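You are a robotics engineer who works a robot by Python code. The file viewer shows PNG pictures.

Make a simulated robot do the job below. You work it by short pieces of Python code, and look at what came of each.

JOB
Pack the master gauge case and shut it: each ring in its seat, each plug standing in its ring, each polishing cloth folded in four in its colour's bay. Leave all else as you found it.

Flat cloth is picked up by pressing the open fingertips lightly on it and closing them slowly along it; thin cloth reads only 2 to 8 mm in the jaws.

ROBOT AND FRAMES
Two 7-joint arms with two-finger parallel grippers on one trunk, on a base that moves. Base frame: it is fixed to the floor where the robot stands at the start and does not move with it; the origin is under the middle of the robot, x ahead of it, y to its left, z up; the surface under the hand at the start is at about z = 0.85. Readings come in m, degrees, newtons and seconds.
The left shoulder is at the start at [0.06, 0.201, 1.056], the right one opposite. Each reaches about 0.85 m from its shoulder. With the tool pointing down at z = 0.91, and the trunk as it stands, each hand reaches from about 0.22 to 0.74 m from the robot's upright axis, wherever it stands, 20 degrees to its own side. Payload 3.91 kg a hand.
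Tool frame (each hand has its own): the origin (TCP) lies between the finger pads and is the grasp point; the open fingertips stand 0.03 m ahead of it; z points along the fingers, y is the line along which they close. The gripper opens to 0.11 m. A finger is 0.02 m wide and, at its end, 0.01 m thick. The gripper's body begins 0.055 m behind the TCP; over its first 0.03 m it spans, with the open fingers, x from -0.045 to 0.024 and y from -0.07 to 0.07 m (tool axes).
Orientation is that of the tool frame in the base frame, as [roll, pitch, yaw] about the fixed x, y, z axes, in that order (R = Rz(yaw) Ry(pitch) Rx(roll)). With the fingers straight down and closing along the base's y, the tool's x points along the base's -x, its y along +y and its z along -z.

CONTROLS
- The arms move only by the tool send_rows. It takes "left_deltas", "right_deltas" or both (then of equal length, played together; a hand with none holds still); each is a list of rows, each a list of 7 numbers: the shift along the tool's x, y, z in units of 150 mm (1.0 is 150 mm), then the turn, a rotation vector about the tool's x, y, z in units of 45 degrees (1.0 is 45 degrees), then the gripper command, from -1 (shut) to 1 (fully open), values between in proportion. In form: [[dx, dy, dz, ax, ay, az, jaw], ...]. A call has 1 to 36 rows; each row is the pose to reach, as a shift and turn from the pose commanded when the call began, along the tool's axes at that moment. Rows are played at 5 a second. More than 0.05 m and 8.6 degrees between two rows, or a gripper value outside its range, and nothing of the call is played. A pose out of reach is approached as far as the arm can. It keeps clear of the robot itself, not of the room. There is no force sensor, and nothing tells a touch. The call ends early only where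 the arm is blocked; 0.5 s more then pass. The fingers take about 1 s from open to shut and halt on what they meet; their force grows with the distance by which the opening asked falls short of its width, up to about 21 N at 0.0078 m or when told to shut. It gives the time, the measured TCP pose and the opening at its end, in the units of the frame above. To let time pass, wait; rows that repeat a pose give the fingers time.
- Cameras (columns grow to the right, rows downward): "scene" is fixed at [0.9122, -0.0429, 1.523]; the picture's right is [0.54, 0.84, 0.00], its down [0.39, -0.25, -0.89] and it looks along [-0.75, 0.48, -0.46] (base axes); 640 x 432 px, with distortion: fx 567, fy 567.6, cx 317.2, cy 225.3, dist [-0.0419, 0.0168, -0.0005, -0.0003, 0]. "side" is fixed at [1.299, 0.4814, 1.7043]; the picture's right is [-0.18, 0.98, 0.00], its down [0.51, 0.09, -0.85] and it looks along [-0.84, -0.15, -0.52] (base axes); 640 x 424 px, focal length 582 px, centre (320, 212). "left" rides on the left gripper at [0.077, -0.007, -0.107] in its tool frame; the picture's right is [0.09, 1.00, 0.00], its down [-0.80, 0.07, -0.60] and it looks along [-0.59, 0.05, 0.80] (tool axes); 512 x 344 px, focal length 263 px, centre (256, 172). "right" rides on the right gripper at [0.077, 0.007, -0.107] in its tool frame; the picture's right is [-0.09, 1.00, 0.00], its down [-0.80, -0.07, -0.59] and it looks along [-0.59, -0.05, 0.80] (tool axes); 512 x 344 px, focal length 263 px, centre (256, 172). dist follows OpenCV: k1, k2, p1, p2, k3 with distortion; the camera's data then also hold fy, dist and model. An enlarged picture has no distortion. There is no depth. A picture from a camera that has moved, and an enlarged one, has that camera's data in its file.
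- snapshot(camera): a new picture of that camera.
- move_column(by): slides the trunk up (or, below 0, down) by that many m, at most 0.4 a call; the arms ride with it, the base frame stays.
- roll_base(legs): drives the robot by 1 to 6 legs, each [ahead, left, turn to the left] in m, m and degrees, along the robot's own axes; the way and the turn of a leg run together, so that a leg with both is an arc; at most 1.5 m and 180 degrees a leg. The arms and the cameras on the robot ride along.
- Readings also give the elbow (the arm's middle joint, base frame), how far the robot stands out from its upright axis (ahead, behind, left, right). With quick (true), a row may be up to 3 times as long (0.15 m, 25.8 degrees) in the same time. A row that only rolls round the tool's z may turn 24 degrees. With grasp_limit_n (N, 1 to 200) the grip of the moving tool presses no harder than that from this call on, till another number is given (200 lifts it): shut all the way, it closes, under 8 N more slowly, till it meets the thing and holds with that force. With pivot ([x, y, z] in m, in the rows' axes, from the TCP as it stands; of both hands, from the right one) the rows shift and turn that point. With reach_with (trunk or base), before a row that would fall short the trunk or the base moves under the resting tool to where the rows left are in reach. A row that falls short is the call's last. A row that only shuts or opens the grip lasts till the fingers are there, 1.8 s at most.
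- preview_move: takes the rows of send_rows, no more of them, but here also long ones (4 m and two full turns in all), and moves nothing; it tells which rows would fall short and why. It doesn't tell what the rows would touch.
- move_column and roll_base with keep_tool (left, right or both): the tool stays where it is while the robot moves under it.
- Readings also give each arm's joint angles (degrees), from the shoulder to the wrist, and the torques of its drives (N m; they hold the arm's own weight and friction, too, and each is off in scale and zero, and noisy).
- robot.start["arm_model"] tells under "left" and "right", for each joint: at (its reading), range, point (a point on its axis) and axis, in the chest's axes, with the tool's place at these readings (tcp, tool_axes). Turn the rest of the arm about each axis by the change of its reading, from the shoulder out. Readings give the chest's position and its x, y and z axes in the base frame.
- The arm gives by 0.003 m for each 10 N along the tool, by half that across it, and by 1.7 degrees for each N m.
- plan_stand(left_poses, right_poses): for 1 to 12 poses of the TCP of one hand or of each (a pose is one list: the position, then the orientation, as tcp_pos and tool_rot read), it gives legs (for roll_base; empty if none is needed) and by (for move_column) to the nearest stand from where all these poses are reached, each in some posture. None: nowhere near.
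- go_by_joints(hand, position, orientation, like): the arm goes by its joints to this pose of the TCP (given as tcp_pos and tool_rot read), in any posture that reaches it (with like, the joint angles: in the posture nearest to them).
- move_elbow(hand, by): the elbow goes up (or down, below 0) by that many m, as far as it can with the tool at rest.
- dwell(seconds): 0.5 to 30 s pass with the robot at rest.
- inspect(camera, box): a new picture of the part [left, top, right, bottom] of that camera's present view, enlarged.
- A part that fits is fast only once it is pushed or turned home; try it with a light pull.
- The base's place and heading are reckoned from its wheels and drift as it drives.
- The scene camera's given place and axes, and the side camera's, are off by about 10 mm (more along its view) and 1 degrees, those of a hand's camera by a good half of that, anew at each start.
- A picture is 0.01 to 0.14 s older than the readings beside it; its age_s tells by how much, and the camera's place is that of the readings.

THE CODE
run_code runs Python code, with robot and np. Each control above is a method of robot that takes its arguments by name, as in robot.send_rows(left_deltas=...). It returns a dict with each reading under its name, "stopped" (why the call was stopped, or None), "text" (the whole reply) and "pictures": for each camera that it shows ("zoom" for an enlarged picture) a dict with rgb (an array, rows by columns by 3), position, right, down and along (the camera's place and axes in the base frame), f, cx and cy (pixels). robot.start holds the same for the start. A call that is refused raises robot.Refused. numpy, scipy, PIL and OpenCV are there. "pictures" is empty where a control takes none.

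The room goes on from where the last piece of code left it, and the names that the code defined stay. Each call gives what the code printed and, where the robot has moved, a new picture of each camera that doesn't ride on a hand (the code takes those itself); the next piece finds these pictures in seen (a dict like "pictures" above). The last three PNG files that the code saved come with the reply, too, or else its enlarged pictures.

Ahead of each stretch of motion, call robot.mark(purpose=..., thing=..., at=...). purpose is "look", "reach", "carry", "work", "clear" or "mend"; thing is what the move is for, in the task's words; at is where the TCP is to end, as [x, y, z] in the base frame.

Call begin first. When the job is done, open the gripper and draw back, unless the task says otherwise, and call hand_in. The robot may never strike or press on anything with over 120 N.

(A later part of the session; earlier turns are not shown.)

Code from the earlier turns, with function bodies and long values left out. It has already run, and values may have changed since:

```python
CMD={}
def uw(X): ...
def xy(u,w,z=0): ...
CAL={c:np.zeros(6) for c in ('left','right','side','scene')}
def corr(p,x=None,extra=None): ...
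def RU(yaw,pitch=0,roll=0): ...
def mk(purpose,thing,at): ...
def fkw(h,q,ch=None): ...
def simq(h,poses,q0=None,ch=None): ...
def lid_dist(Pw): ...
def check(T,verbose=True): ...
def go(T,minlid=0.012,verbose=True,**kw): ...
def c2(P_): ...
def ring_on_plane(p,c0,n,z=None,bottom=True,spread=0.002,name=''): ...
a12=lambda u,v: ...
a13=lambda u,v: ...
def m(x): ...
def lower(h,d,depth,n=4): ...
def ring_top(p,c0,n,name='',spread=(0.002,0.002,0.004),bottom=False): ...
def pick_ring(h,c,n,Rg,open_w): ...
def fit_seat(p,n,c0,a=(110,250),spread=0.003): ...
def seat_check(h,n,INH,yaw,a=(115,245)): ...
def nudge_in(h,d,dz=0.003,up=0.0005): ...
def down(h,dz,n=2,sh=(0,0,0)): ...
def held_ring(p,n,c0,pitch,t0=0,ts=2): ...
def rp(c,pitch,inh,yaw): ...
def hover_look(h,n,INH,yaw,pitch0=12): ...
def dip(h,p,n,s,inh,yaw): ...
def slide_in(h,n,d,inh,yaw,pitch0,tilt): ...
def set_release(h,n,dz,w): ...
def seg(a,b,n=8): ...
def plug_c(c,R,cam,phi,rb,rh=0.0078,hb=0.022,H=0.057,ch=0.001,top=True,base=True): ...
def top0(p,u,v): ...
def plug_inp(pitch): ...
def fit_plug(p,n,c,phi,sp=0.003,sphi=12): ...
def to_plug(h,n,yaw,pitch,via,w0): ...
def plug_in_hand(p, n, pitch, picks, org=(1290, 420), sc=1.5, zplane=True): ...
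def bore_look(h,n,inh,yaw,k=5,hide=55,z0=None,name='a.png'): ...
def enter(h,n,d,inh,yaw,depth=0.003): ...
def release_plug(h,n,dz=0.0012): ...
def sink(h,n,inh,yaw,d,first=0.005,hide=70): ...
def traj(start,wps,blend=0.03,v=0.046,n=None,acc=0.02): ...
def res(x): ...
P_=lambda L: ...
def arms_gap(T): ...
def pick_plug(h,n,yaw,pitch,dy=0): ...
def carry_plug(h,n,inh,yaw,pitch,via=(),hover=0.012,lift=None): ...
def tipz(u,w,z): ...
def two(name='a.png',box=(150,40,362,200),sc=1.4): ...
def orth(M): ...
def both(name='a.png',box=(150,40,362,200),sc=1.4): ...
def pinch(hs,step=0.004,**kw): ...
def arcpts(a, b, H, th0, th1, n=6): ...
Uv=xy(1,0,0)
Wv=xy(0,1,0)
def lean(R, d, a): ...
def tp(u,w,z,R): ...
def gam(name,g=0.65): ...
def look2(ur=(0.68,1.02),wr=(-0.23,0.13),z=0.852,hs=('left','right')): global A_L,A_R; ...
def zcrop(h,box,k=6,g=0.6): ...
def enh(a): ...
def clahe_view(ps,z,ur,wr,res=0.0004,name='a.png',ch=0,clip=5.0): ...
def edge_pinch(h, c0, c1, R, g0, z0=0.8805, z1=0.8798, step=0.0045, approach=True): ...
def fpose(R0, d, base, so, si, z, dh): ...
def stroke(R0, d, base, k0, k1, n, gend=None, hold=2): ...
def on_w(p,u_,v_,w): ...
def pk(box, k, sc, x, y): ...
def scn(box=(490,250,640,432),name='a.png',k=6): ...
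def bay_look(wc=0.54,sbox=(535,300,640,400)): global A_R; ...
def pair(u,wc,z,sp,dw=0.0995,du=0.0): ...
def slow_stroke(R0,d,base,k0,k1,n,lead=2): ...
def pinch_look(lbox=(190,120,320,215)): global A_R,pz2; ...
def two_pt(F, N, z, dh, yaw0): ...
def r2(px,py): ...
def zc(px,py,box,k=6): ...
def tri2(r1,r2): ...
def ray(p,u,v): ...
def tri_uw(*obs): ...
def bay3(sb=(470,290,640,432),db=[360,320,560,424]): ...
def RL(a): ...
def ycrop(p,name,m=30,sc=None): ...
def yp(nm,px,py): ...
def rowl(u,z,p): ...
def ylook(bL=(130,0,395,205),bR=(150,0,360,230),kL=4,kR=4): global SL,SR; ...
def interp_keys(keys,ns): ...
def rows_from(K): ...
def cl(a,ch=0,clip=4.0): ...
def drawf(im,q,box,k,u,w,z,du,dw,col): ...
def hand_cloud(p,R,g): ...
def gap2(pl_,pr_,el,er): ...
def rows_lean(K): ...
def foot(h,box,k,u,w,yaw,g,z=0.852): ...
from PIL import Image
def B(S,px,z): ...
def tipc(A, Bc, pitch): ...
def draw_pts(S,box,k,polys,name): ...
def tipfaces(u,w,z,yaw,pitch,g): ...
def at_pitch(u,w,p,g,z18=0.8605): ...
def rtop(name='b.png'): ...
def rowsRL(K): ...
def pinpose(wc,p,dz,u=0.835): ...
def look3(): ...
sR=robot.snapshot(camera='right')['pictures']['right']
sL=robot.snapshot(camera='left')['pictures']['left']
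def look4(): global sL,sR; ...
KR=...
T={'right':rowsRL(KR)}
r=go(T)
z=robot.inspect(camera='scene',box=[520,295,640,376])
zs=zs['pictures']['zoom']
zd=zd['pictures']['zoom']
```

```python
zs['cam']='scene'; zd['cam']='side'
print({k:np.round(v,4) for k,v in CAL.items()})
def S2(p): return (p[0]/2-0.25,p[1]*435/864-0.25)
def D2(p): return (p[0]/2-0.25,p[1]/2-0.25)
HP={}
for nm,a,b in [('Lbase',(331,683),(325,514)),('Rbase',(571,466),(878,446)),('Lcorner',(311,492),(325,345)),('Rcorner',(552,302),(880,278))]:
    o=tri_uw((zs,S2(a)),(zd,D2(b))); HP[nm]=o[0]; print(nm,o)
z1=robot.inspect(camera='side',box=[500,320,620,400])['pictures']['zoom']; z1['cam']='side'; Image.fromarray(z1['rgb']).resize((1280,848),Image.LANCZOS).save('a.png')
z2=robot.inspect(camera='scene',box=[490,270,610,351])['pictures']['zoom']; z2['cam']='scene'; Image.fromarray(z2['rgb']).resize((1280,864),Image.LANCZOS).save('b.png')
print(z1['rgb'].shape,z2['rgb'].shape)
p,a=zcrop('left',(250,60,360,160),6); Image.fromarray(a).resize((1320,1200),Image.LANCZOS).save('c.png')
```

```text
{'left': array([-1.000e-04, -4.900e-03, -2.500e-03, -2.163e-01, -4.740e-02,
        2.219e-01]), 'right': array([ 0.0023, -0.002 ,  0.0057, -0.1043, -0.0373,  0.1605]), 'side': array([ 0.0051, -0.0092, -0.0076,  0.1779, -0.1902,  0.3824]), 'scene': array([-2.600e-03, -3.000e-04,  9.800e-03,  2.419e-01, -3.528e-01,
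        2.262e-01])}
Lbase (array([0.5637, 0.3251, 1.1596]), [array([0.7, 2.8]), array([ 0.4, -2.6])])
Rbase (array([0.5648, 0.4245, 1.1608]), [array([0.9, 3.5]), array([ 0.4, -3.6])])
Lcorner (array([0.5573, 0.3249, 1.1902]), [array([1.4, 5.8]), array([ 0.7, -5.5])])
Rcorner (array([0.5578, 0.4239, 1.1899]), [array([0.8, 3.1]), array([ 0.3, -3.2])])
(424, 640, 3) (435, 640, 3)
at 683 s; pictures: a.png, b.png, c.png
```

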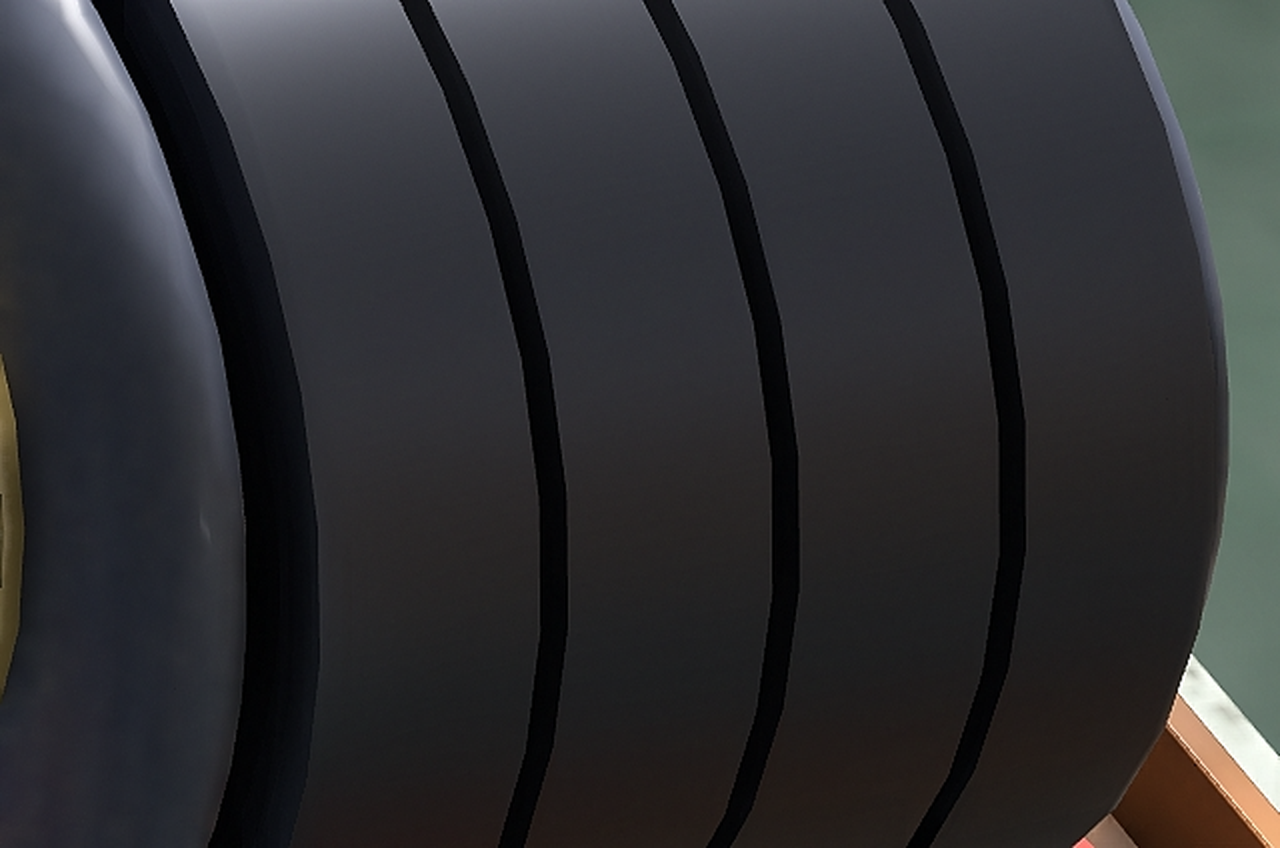

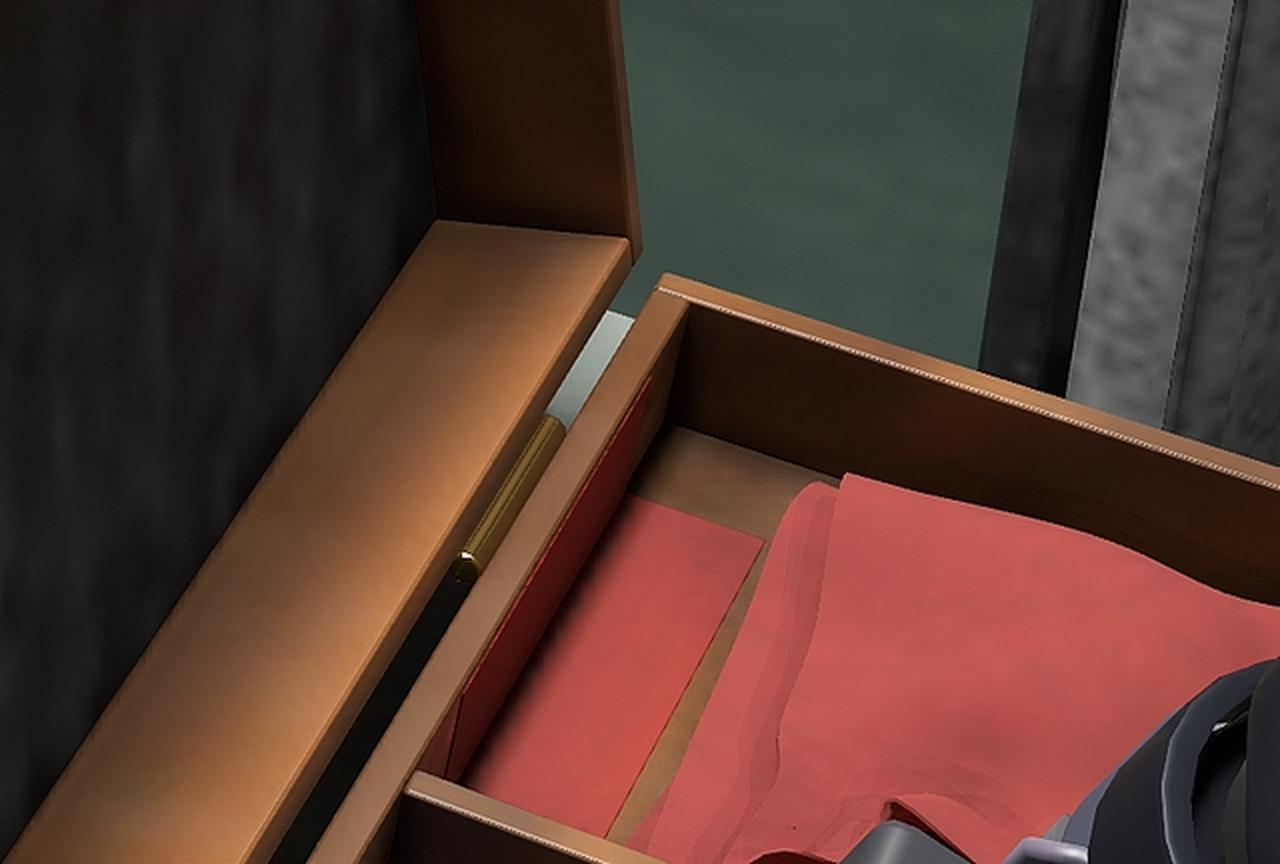

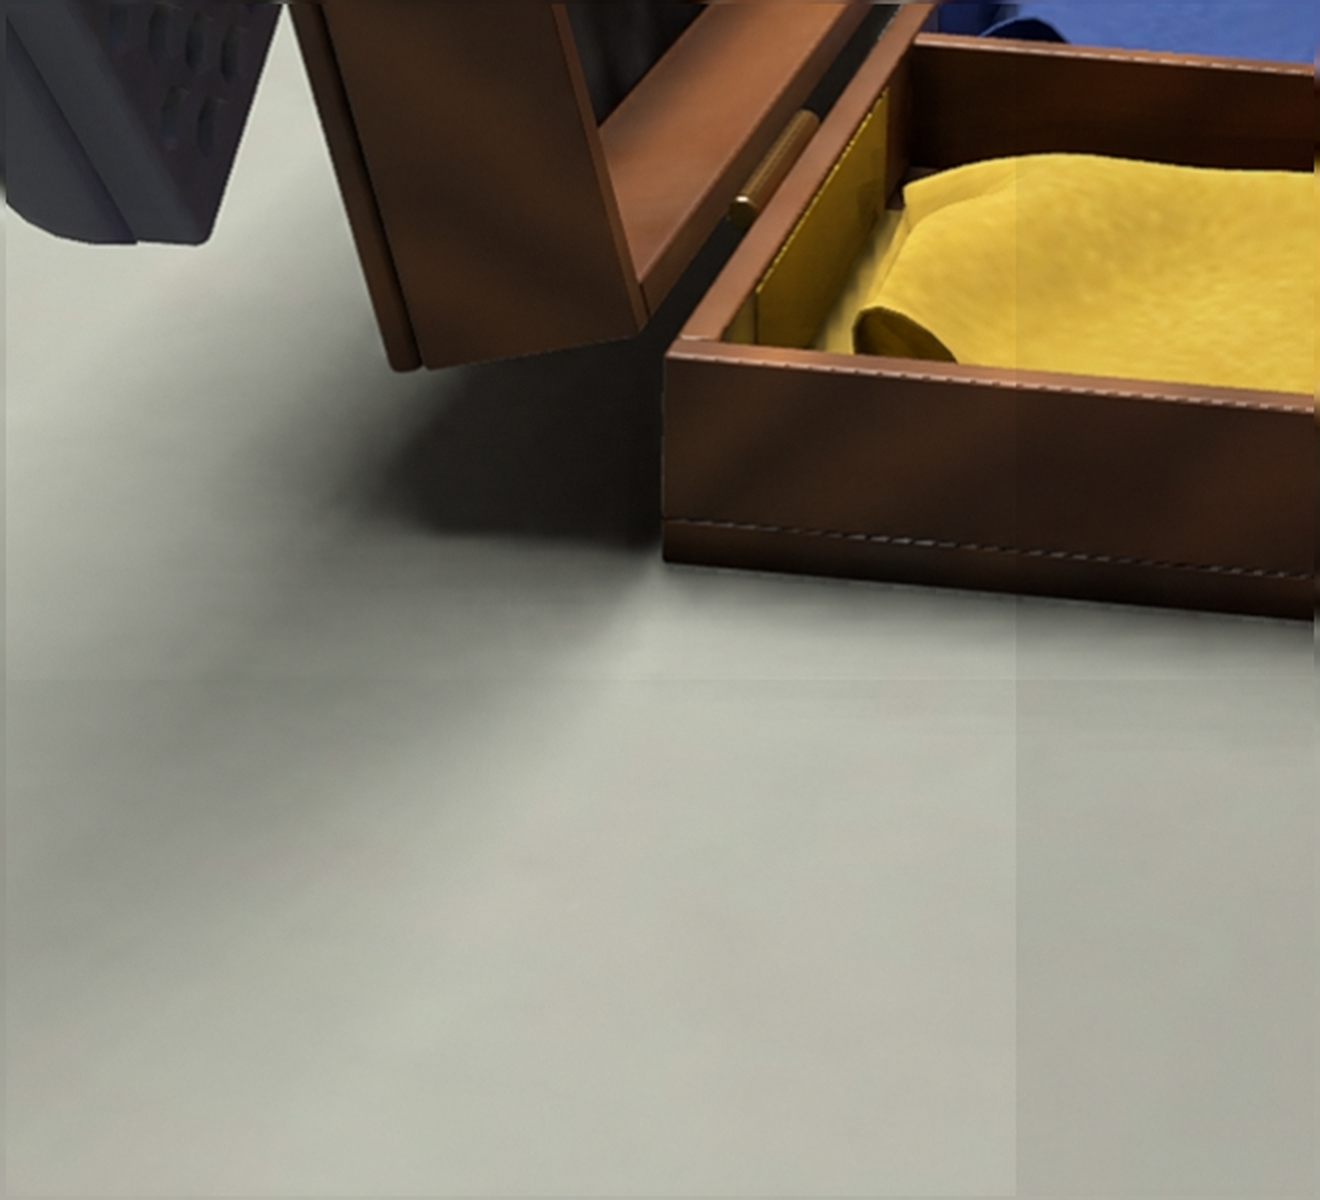

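```python
sL=robot.snapshot(camera='left')['pictures']['left']; sL['cam']='left'
bb=(250,60,360,160)
pts={}
for nm,px in [('lid in bottom',(640,334)),('lid in hi',(553,8)),('lid out bottom',(393,372)),('lid out hi',(276,8)),('box back top',(667,355)),('box back bottom',(664,561))]:
    pts[nm]=on_w(sL,*zc(px[0]/2,px[1]/2,bb,6),0.117); print(nm,np.round(pts[nm],4))
for a,b in (('lid in bottom','lid in hi'),('lid out bottom','lid out hi')):
    dd=pts[b]-pts[a]; print('lean',np.degrees(np.arctan2(-dd[0],dd[2])))
print('hinge',np.round(on_w(sL,*zc(742/2,210/2,bb,6),0.177),4),np.round(on_w(sL,*zc(742/2,210/2,bb,6),0.185),4))
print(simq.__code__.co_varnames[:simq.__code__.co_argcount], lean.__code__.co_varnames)
from scipy.spatial.transform import Rotation as Rot
def RH(phi,beta,yaw=270):
    R0=RU(270,beta) if yaw==270 else RU(90,-beta)
    for s in (1,-1):
        R=Rot.from_rotvec(np.radians(phi)*s*Wv).as_matrix()@R0
        if phi==0 or (R[:,2]@Uv)*phi<0: return R
HG=np.array([0.682,0.886])
def arc(bar,dth):
    v=np.array([bar[0],bar[2]])-HG; r_=np.linalg.norm(v); a=np.arctan2(v[1],v[0])-np.radians(dth)
    return np.array([HG[0]+r_*np.cos(a),bar[1],HG[1]+r_*np.sin(a)])
def hpose(P,R,depth,g): return (xy(*P)+R[:,2]*(depth-0.03),R,g)
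bar=np.array([0.560,0.375,1.19])
print(arc(bar,105.5))
print(np.round([uw(RH(50,20)[:,i]) for i in range(3)],2))
```

```text
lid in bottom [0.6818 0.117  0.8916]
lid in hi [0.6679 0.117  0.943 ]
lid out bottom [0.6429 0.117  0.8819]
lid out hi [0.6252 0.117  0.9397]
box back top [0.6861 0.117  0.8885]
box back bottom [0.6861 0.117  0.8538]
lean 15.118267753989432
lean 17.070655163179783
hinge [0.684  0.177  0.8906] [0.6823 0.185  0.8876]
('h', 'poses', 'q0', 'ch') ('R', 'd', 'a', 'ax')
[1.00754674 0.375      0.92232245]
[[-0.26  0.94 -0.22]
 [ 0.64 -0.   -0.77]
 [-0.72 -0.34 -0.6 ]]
at 683 s; pictures: none, as the robot has not moved
```

```python
bar=np.array([0.568,0.375,1.19])
def interp_poses(W,ns):
    # W: list of (pos,R,g); smooth path through them
    from scipy.interpolate import PchipInterpolator
    from scipy.spatial.transform import RotationSpline
    t=np.concatenate([[0],np.cumsum(ns)]); tt=np.arange(1,t[-1]+1)
    P=PchipInterpolator(t,np.array([list(w[0])+[w[2]] for w in W]))(tt)
    from scipy.spatial.transform import Slerp
    Rs=Slerp(t,Rot.from_matrix([w[1] for w in W]))(tt).as_matrix()
    return [(P[i,:3],Rs[i],float(max(P[i,3],0))) for i in range(len(tt))]
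def lidpath(p0,p1,beta,yaw,b1=None):
    if b1 is None: b1=beta
    R0=RH(p0,beta,yaw)
    mid=(xy(0.77,0.28,1.16),Rot.from_matrix([CMD['right'][1],R0]).mean().as_matrix(),0.05)
    A=interp_poses([CMD['right'],mid,hpose(bar,R0,-0.045,0.05),hpose(bar,R0,0.014,0.04)],[8,8,3])
    N=22
    C=[hpose(arc(bar,105.5*i/N),RH(p0+(p1-p0)*i/N,beta+(b1-beta)*i/N,yaw),0.014,0) for i in range(1,N+1)]
    return A,C
o=simq('right',lidpath(50,35,20,270)[0]); print(type(o), [np.shape(x) for x in o] if isinstance(o,tuple) else np.shape(o))
print([j['range'] for j in robot.start['arm_model']['right']['joints']] if 'joints' in robot.start['arm_model']['right'] else robot.start['arm_model']['right'].keys())
```

```text
<class 'numpy.ndarray'> (19, 7)
dict_keys(['at', 'range', 'point', 'axis', 'slides', 'tcp', 'tool_axes'])
at 683 s; pictures: none, as the robot has not moved
```

```python
rng=np.array(robot.start['arm_model']['right']['range']); print(rng.T)
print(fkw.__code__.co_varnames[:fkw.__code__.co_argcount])
res=[]
for yaw in (270,90):
  for beta,b1 in ((0,0),(20,20),(10,30),(30,30)):
    for p0,p1 in ((45,15),(45,30),(45,45),(60,15),(60,30),(60,45),(60,60)):
        A,C=lidpath(p0,p1,beta,yaw,b1)
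        try: Q=simq('right',A+C)
        except Exception as e: print(yaw,beta,p0,p1,e); continue
        m=np.minimum(Q-rng[:,0],rng[:,1]-Q).min(0)
        print(yaw,beta,b1,p0,p1,'margin',np.round(m).astype(int),'step',round(np.abs(np.diff(Q,axis=0)).max()),'q4 min',round(Q[:,3].min()),'qend',np.round(Q[-1]).astype(int))
```

```text
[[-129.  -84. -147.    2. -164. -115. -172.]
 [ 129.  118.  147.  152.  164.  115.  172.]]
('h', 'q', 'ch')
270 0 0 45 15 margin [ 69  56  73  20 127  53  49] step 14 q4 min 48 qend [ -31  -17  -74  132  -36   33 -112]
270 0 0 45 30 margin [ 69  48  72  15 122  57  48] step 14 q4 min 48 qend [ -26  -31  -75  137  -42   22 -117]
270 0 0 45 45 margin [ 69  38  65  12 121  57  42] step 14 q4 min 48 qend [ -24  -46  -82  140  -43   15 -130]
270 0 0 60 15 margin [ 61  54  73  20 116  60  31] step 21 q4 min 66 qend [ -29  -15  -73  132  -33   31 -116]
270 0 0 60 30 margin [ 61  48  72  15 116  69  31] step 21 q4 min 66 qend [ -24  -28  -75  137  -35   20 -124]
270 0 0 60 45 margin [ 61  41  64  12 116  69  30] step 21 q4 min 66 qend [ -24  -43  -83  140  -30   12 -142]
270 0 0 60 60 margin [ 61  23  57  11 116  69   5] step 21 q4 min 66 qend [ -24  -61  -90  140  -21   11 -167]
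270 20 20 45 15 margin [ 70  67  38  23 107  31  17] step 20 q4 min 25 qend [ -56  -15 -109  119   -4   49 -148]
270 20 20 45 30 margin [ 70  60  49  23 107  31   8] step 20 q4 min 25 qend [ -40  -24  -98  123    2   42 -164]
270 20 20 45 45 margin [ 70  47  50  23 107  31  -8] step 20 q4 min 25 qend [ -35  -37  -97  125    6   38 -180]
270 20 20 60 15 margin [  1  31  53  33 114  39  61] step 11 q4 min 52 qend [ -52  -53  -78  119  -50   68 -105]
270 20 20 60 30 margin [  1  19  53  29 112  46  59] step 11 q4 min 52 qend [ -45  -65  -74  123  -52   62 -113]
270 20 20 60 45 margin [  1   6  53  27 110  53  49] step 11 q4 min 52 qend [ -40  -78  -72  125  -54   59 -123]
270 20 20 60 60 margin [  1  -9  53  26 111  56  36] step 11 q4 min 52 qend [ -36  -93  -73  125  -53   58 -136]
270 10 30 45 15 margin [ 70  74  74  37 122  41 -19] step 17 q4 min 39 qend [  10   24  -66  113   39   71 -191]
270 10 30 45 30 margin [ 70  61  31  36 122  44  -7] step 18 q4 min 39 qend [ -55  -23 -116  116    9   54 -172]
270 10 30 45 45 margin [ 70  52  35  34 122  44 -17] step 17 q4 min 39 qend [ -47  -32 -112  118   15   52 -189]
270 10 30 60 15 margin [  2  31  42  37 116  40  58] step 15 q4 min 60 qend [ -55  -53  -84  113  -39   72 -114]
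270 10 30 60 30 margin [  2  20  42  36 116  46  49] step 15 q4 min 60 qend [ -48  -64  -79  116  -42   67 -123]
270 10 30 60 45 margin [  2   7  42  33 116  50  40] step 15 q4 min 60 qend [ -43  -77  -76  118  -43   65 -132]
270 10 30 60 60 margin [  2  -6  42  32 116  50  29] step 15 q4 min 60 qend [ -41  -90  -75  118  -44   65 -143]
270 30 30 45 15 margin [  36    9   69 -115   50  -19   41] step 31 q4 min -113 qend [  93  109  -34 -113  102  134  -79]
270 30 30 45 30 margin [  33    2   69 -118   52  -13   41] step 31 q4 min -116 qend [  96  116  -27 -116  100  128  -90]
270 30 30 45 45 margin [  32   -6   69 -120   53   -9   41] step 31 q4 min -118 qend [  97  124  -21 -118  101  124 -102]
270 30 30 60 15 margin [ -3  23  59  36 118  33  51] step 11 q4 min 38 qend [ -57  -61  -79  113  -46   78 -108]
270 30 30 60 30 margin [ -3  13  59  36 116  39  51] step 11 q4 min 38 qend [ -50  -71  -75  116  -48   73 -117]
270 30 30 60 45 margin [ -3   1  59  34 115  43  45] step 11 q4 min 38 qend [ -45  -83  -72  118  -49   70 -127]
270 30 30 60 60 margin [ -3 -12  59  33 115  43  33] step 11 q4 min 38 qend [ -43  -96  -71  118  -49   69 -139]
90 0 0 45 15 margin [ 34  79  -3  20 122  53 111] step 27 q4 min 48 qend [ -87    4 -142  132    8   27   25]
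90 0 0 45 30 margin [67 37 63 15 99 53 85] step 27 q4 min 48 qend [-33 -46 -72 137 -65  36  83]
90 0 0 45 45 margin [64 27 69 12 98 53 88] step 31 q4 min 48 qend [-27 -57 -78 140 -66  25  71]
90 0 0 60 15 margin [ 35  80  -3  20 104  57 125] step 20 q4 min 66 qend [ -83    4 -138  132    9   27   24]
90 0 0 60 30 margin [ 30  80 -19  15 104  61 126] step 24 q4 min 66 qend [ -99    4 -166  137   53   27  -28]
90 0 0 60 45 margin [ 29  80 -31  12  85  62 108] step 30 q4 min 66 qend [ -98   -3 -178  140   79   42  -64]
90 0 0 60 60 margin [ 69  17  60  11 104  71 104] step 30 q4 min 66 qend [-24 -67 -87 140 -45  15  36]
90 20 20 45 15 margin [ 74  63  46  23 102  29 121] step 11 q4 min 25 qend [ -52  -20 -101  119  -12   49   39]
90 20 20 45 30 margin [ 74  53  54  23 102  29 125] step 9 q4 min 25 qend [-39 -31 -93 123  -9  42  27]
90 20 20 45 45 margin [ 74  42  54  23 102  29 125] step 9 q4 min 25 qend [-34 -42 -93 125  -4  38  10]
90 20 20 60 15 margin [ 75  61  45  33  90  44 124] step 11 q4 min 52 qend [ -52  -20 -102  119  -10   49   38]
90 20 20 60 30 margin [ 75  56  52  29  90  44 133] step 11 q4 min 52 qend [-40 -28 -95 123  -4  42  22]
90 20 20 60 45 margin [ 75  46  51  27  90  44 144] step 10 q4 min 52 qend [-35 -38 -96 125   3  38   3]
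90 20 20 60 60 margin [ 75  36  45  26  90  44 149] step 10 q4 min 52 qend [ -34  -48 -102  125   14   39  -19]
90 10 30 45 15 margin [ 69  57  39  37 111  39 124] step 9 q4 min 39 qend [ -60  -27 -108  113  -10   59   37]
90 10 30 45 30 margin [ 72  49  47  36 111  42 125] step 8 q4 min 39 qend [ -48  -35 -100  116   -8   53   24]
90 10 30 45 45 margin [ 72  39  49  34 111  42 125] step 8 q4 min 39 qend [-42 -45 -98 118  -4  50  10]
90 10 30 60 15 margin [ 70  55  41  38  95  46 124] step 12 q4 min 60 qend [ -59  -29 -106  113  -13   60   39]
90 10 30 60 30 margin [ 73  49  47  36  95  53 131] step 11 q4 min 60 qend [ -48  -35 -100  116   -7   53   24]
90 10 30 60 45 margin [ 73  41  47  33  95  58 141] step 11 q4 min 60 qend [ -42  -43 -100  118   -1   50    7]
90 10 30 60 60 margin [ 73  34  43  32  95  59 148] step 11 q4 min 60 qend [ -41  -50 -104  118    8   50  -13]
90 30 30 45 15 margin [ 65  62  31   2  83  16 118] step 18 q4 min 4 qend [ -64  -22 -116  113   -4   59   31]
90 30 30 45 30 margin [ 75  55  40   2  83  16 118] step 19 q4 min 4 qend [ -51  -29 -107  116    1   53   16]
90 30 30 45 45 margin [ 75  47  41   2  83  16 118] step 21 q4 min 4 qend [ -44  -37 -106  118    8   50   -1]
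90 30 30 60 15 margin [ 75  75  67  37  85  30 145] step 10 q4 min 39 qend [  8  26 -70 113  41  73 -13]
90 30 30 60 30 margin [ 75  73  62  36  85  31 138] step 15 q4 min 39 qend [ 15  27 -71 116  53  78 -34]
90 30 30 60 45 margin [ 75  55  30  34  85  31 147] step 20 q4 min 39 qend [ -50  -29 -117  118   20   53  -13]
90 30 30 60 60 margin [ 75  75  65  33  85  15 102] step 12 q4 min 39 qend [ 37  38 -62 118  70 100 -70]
at 683 s; pictures: none, as the robot has not moved
```

```python
BE=18
R0=RH(54,BE,90)
Rm=Rot.from_matrix([CMD['right'][1],R0]).mean().as_matrix()
A=interp_poses([CMD['right'],(xy(0.775,0.29,1.16),Rm,0.05),hpose(bar,R0,-0.05,0.05)],[8,8])
T={'right':A}
ok,o=check(T)
print(arms_gap({'right':A,'left':[CMD['left']]*len(A)}))
C=[hpose(arc(bar,105.5*i/22),RH(54+4*i/22,BE,90),0.016,0) for i in range(0,23)]
Q=simq('right',A+[hpose(bar,R0,d_,0.04) for d_ in (-0.03,-0.005)]+C)
print(np.round(Q[::3]).astype(int))
import dis
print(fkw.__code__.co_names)
for q in Q[::4]:
    f_=fkw('right',q)
    print([np.round(uw(x),3) for x in f_[2]][3:] if isinstance(f_,tuple) and len(f_)>2 else f_)
```

```text
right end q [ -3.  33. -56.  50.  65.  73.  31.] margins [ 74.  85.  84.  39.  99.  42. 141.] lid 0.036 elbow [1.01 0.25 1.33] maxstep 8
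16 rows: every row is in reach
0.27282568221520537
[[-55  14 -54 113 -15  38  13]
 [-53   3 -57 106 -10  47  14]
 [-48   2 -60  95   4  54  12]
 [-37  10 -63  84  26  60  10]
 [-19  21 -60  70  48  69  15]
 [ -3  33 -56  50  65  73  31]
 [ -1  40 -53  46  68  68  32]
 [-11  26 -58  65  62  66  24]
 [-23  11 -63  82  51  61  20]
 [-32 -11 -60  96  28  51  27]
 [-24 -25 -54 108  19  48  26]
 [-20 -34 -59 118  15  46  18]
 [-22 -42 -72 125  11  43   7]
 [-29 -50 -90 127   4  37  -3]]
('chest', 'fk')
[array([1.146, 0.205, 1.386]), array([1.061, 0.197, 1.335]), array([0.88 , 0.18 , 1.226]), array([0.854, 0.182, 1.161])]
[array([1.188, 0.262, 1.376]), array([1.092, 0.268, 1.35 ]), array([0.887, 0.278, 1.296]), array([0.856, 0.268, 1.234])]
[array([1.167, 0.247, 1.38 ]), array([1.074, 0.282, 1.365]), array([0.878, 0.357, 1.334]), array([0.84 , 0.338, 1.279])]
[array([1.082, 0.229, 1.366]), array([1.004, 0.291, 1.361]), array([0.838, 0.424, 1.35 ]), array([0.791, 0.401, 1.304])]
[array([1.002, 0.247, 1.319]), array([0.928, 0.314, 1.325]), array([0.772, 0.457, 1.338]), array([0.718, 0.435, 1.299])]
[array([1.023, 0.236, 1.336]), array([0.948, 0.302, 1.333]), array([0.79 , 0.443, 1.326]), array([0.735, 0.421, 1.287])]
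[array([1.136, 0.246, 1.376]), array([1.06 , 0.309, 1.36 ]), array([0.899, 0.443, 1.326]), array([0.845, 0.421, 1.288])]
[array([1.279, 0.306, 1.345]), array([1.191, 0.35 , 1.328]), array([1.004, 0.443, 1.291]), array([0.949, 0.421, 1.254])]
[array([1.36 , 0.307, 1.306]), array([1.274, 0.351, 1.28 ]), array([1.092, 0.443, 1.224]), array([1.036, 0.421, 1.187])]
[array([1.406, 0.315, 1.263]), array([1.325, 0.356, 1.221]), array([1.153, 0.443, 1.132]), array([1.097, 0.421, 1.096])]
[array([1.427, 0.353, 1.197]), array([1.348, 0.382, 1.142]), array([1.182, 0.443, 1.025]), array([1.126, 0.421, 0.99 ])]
at 683 s; pictures: scene, side
```

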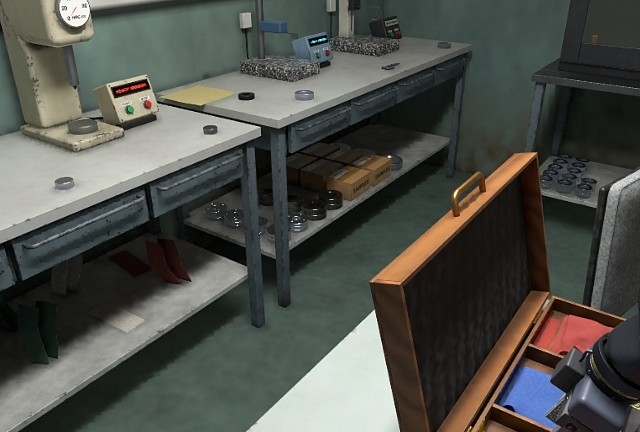

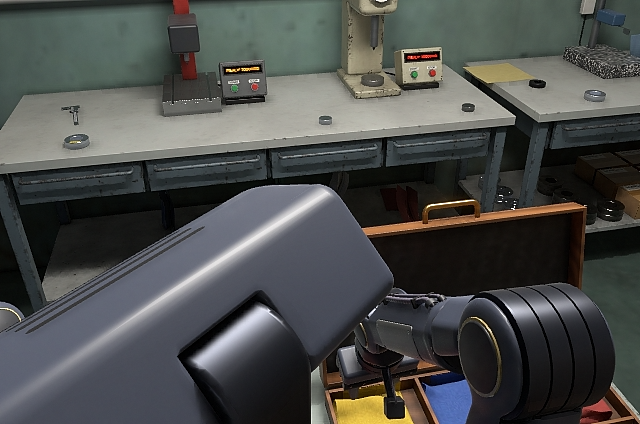

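```python
p,a=zcrop('left',(0,0,512,344),2); Image.fromarray(a).save('a.png')
for be,p0,p1 in ((18,54,58),(18,54,40),(18,52,30),(22,56,35),(12,52,35)):
    R0_=RH(p0,be,90)
    A_=interp_poses([CMD['right'],(xy(0.775,0.29,1.16),Rot.from_matrix([CMD['right'][1],R0_]).mean().as_matrix(),0.05),hpose(bar,R0_,-0.05,0.05)],[8,8])
    C=[hpose(arc(bar,105.5*i/22),RH(p0+(p1-p0)*i/22,be,90),0.016,0) for i in range(0,23)]
    Q=simq('right',A_+[hpose(bar,R0_,d_,0.04) for d_ in (-0.03,-0.005)]+C)
    print(be,p0,p1,np.round(np.minimum(Q-rng[:,0],rng[:,1]-Q).min(0)),np.round(uw(fkw('right',Q[-1])[2][3]),3))
print({k:r[k] for k in r if 'out' in k.lower() or 'stand' in k.lower()})
```

```text
18 54 58 [ 74.  31.  51.  25.  96.  42. 140.] [1.427 0.353 1.197]
18 54 40 [ 74.  44.  56.  26.  96.  42. 131.] [1.375 0.354 1.258]
18 52 30 [ 74.  51.  57.  27.  98.  40. 124.] [1.341 0.354 1.285]
22 56 35 [ 75.  53.  50.  29.  92.  39. 137.] [1.332 0.356 1.288]
12 52 35 [ 73.  43.  64.  22. 103.  49. 114.] [1.384 0.349 1.255]
{"right joints allow a turn about the tool's z of": [230.0, -200.0], 'stands out': [0.52, 0.287, 0.527, 0.297]}
at 683 s; pictures: a.png
```

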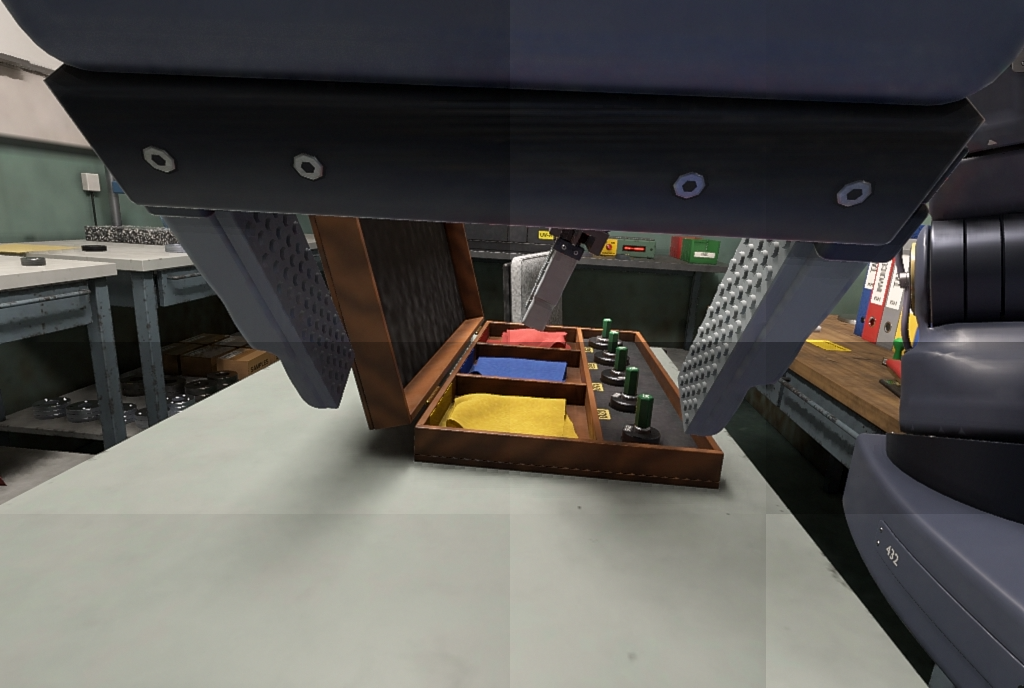

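```python
print(B(sL,(512-850/2,344-440/2),0.85),B(sL,(512-780/2,344-372/2),0.85))
BE=20
R0=RH(54,BE,90)
Rm=Rot.from_matrix([CMD['right'][1],R0]).mean().as_matrix()
mk('reach','lid of the gauge case',hpose(bar,R0,0.015,0)[0])
A=interp_poses([CMD['right'],(xy(0.775,0.29,1.16),Rm,0.05),hpose(bar,R0,-0.05,0.05)],[7,8])
T={'right':A}
r=go(T)
sR=robot.snapshot(camera='right')['pictures']['right']; sR['cam']='right'
bh=(60,0,460,260)
p,a=zcrop('right',bh,3); Image.fromarray(a).save('a.png')
z=robot.inspect(camera='scene',box=[490,300,640,432]); Image.fromarray(z['pictures']['zoom']['rgb']).resize((1280,864),Image.LANCZOS).save('b.png')
z=robot.inspect(camera='side',box=[490,340,640,424]); Image.fromarray(z['pictures']['zoom']['rgb']).resize((1280,848),Image.LANCZOS).save('c.png')
```

```text
[1.1683 0.273  0.85  ] [1.2107 0.5704 0.85  ]
right end q [  0.  34. -54.  48.  66.  75.  31.] margins [ 75.  84.  85.  39.  98.  40. 141.] lid 0.035 elbow [1.01 0.26 1.32] maxstep 8
15 rows: every row is in reach
t=687.4 stopped=None
 right pos [0.4334, 0.6097, 1.2316] rot [124.4, -11.8, -51.5] gap 0.0502 err_mm [ 1.1  1.1 -2.6] 0.2deg q [0.8, 32.9, -52.5, 48.6, 64.8, 74.9, 30.5]
at 687 s; pictures: scene, side, a.png, b.png, c.png
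```

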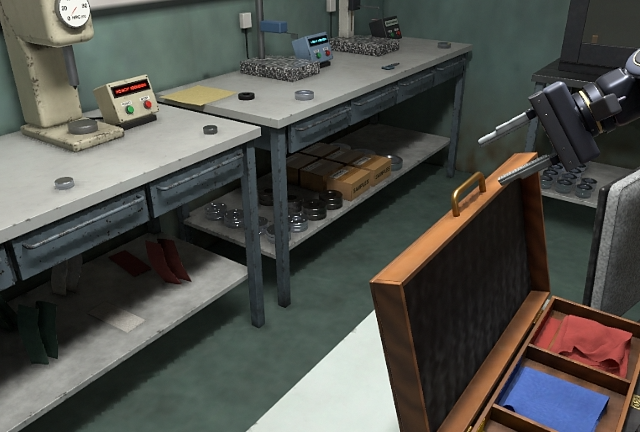

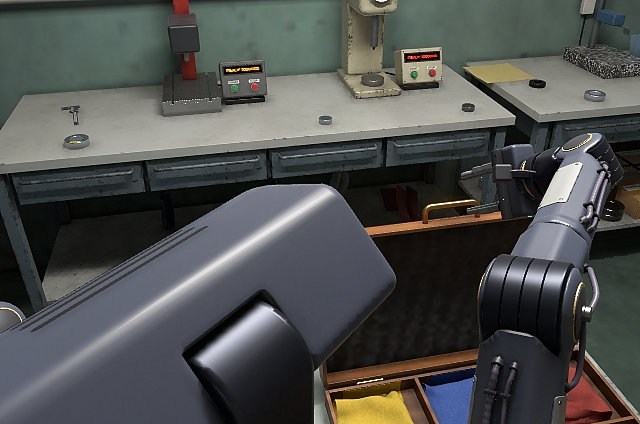

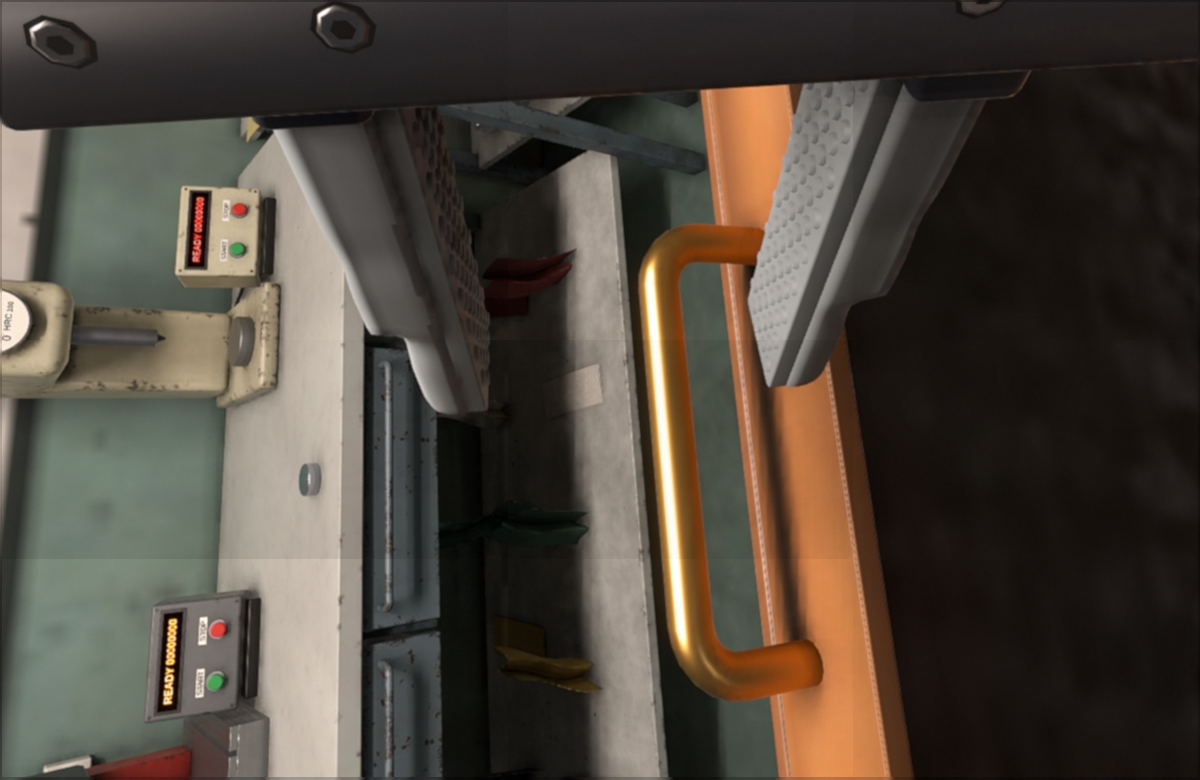

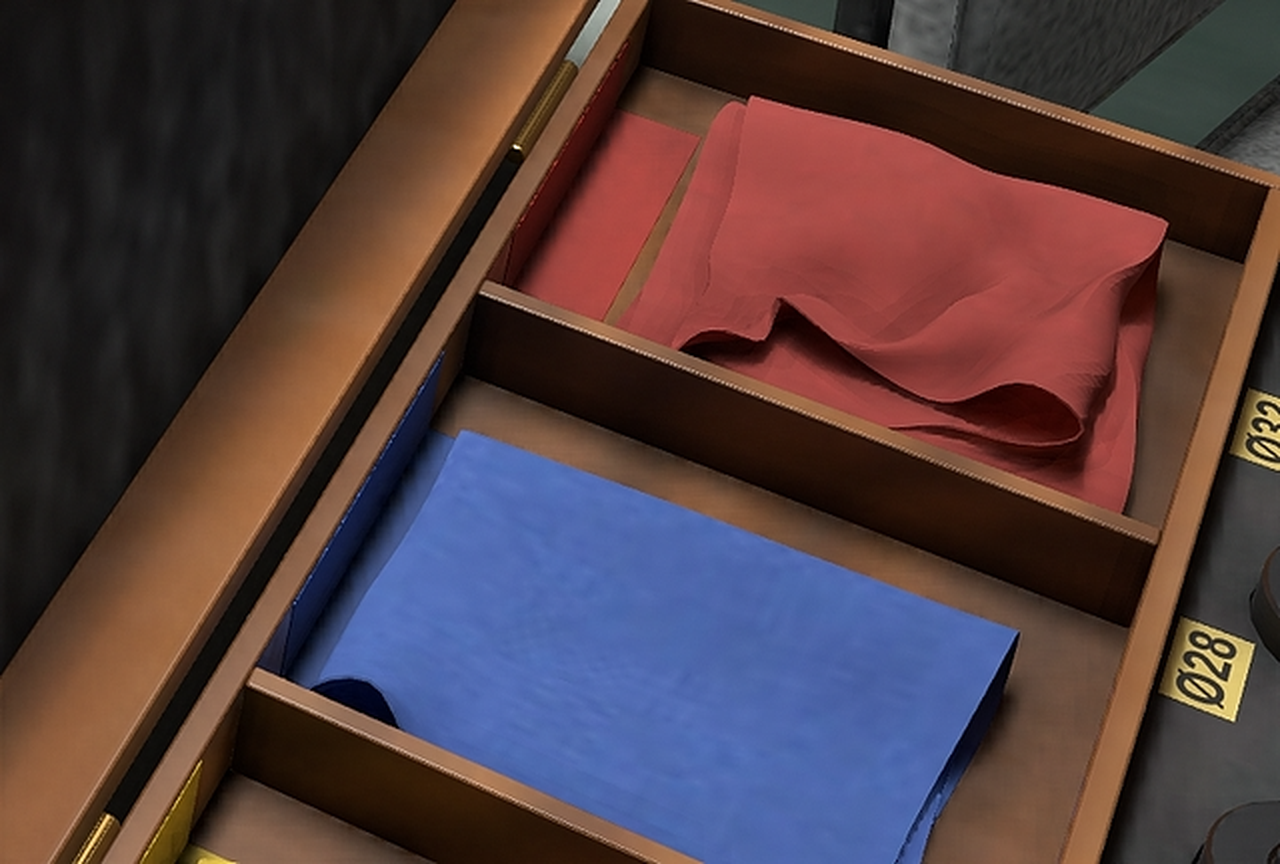

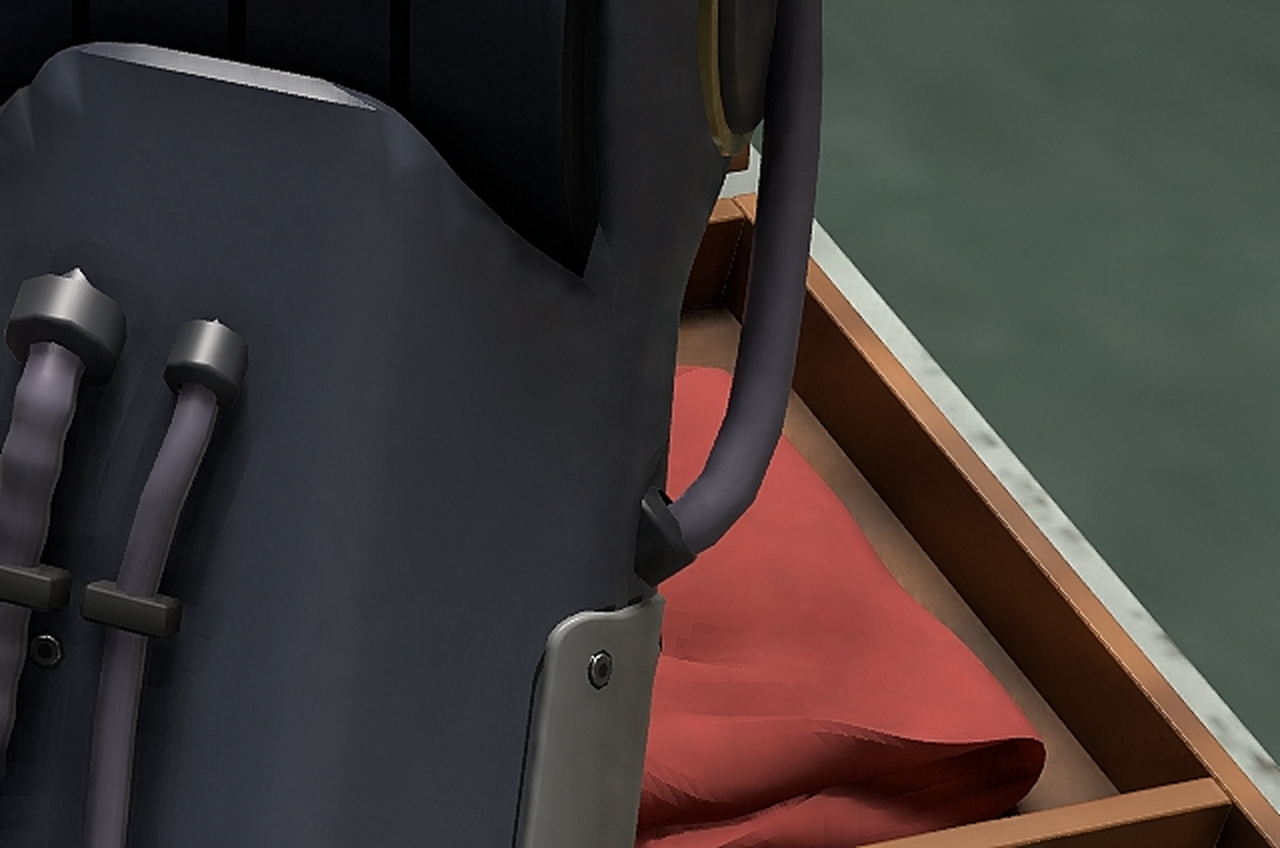

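```python
zs=robot.inspect(camera='scene',box=[420,140,560,235])['pictures']['zoom']; zs['cam']='scene'
obs={'Lbase':((812,664),(331,683)),'Lcorner':((697,681),(311,492)),'Rcorner':((659,242),(552,302))}
for nm,(a,b) in obs.items():
    print(nm,tri_uw((sR,zc(*a,bh,3)),(zs,S2(b))), 'on_w',np.round(on_w(sR,*zc(*a,bh,3),0.325 if nm[0]=='L' else 0.425),4))
q=corr(sR); print('cam',np.round(uw(q['position']),4))
# bar distance from its apparent length (0.1 m)
def rayd(px):
    u,v=zc(*px,bh,3); d_=np.array(q['along'])+(u-q['cx'])/q['f']*np.array(q['right'])+(v-q['cy'])/q['f']*np.array(q['down']); return np.array([d_@Uv,d_@Wv,d_[2]])
dl,dr=rayd((697,681)),rayd((659,242))
s,*_=np.linalg.lstsq(np.c_[-dl,dr],np.array([0,0.0995,0]),rcond=None); c0=uw(q['position']); print(np.round(c0+s[0]*dl,4),np.round(c0+s[1]*dr,4))
sL=robot.snapshot(camera='left')['pictures']['left']; sL['cam']='left'
p,a=zcrop('left',(20,90,170,240),6); Image.fromarray(a).save('a.png')
z=robot.inspect(camera='scene',box=[440,100,580,215]); z=z['pictures']['zoom']; z['cam']='scene'; zz=z; print(z['rgb'].shape); Image.fromarray(z['rgb']).resize((z['rgb'].shape[1]*2,z['rgb'].shape[0]*2),Image.LANCZOS).save('b.png')
```

```text
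Lbase (array([0.5731, 0.3243, 1.1527]), [array([17.2, -0.1]), array([25.5, 31. ])]) on_w [0.5865 0.325  1.1492]
Lcorner (array([0.5642, 0.3256, 1.1825]), [array([17.2,  0.2]), array([20.8, 32.8])]) on_w [0.5739 0.325  1.1751]
Rcorner (array([0.5615, 0.4346, 1.1771]), [array([14.5, -0.3]), array([18.1, 30.5])]) on_w [0.5894 0.425  1.1866]
cam [0.7223 0.3676 1.311 ]
[0.5831 0.3276 1.1835] [0.5845 0.4271 1.182 ]
(435, 640, 3)
at 687 s; pictures: a.png, b.png
```

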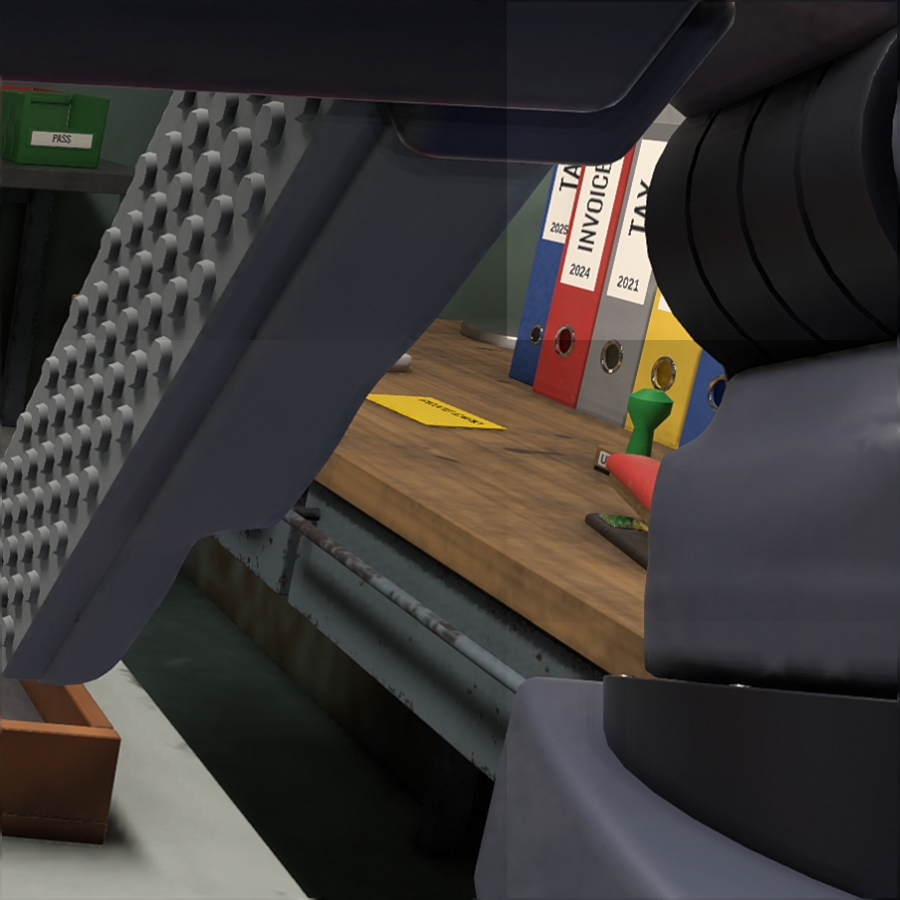

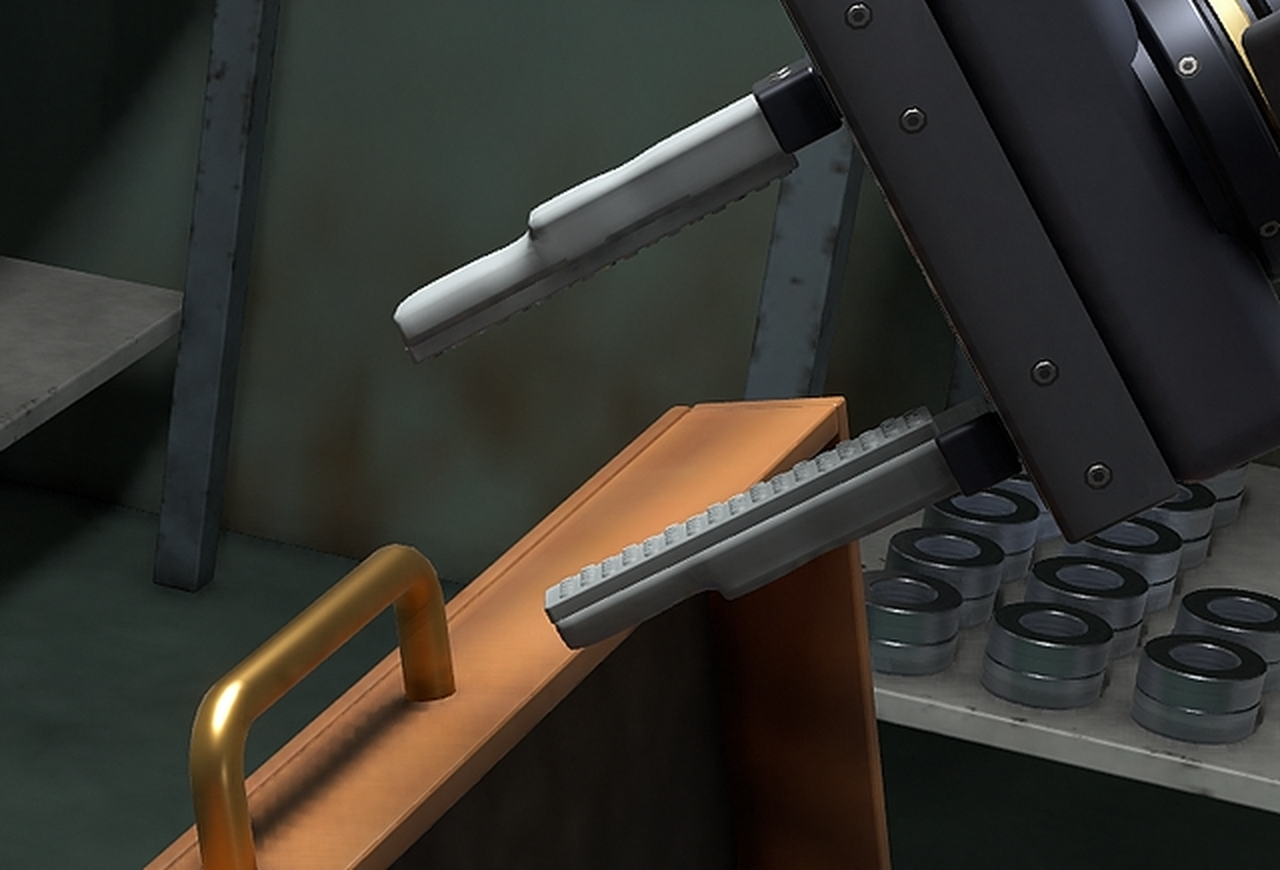

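```python
pos=np.array(r['right tcp_pos']) if 'right tcp_pos' in r else None
print([k for k in r.keys()])
```

```text
['stopped', 'text', 'clock', 'left_tcp_pos', 'left_tool_rot', 'left_finger_gap', 'left_joint angles', 'left_joint torques', 'left_elbow', 'right_tcp_pos', 'right_tool_rot', 'right_finger_gap', 'right_joint angles', 'right_joint torques', 'right_elbow', "right joints allow a turn about the tool's z of", 'trunk travel left (down, up)', 'robot x, y, heading', 'stands out', 'chest position', 'chest axes', 'pictures']
at 687 s; pictures: none, as the robot has not moved
```

```python
zd=robot.inspect(camera='side',box=[410,155,520,228])['pictures']['zoom']; zd['cam']='side'; print(zd['rgb'].shape)
Image.fromarray(zd['rgb']).resize((zd['rgb'].shape[1]*2,zd['rgb'].shape[0]*2),Image.LANCZOS).save('a.png')
```

```text
(424, 640, 3)
at 687 s; pictures: a.png
```

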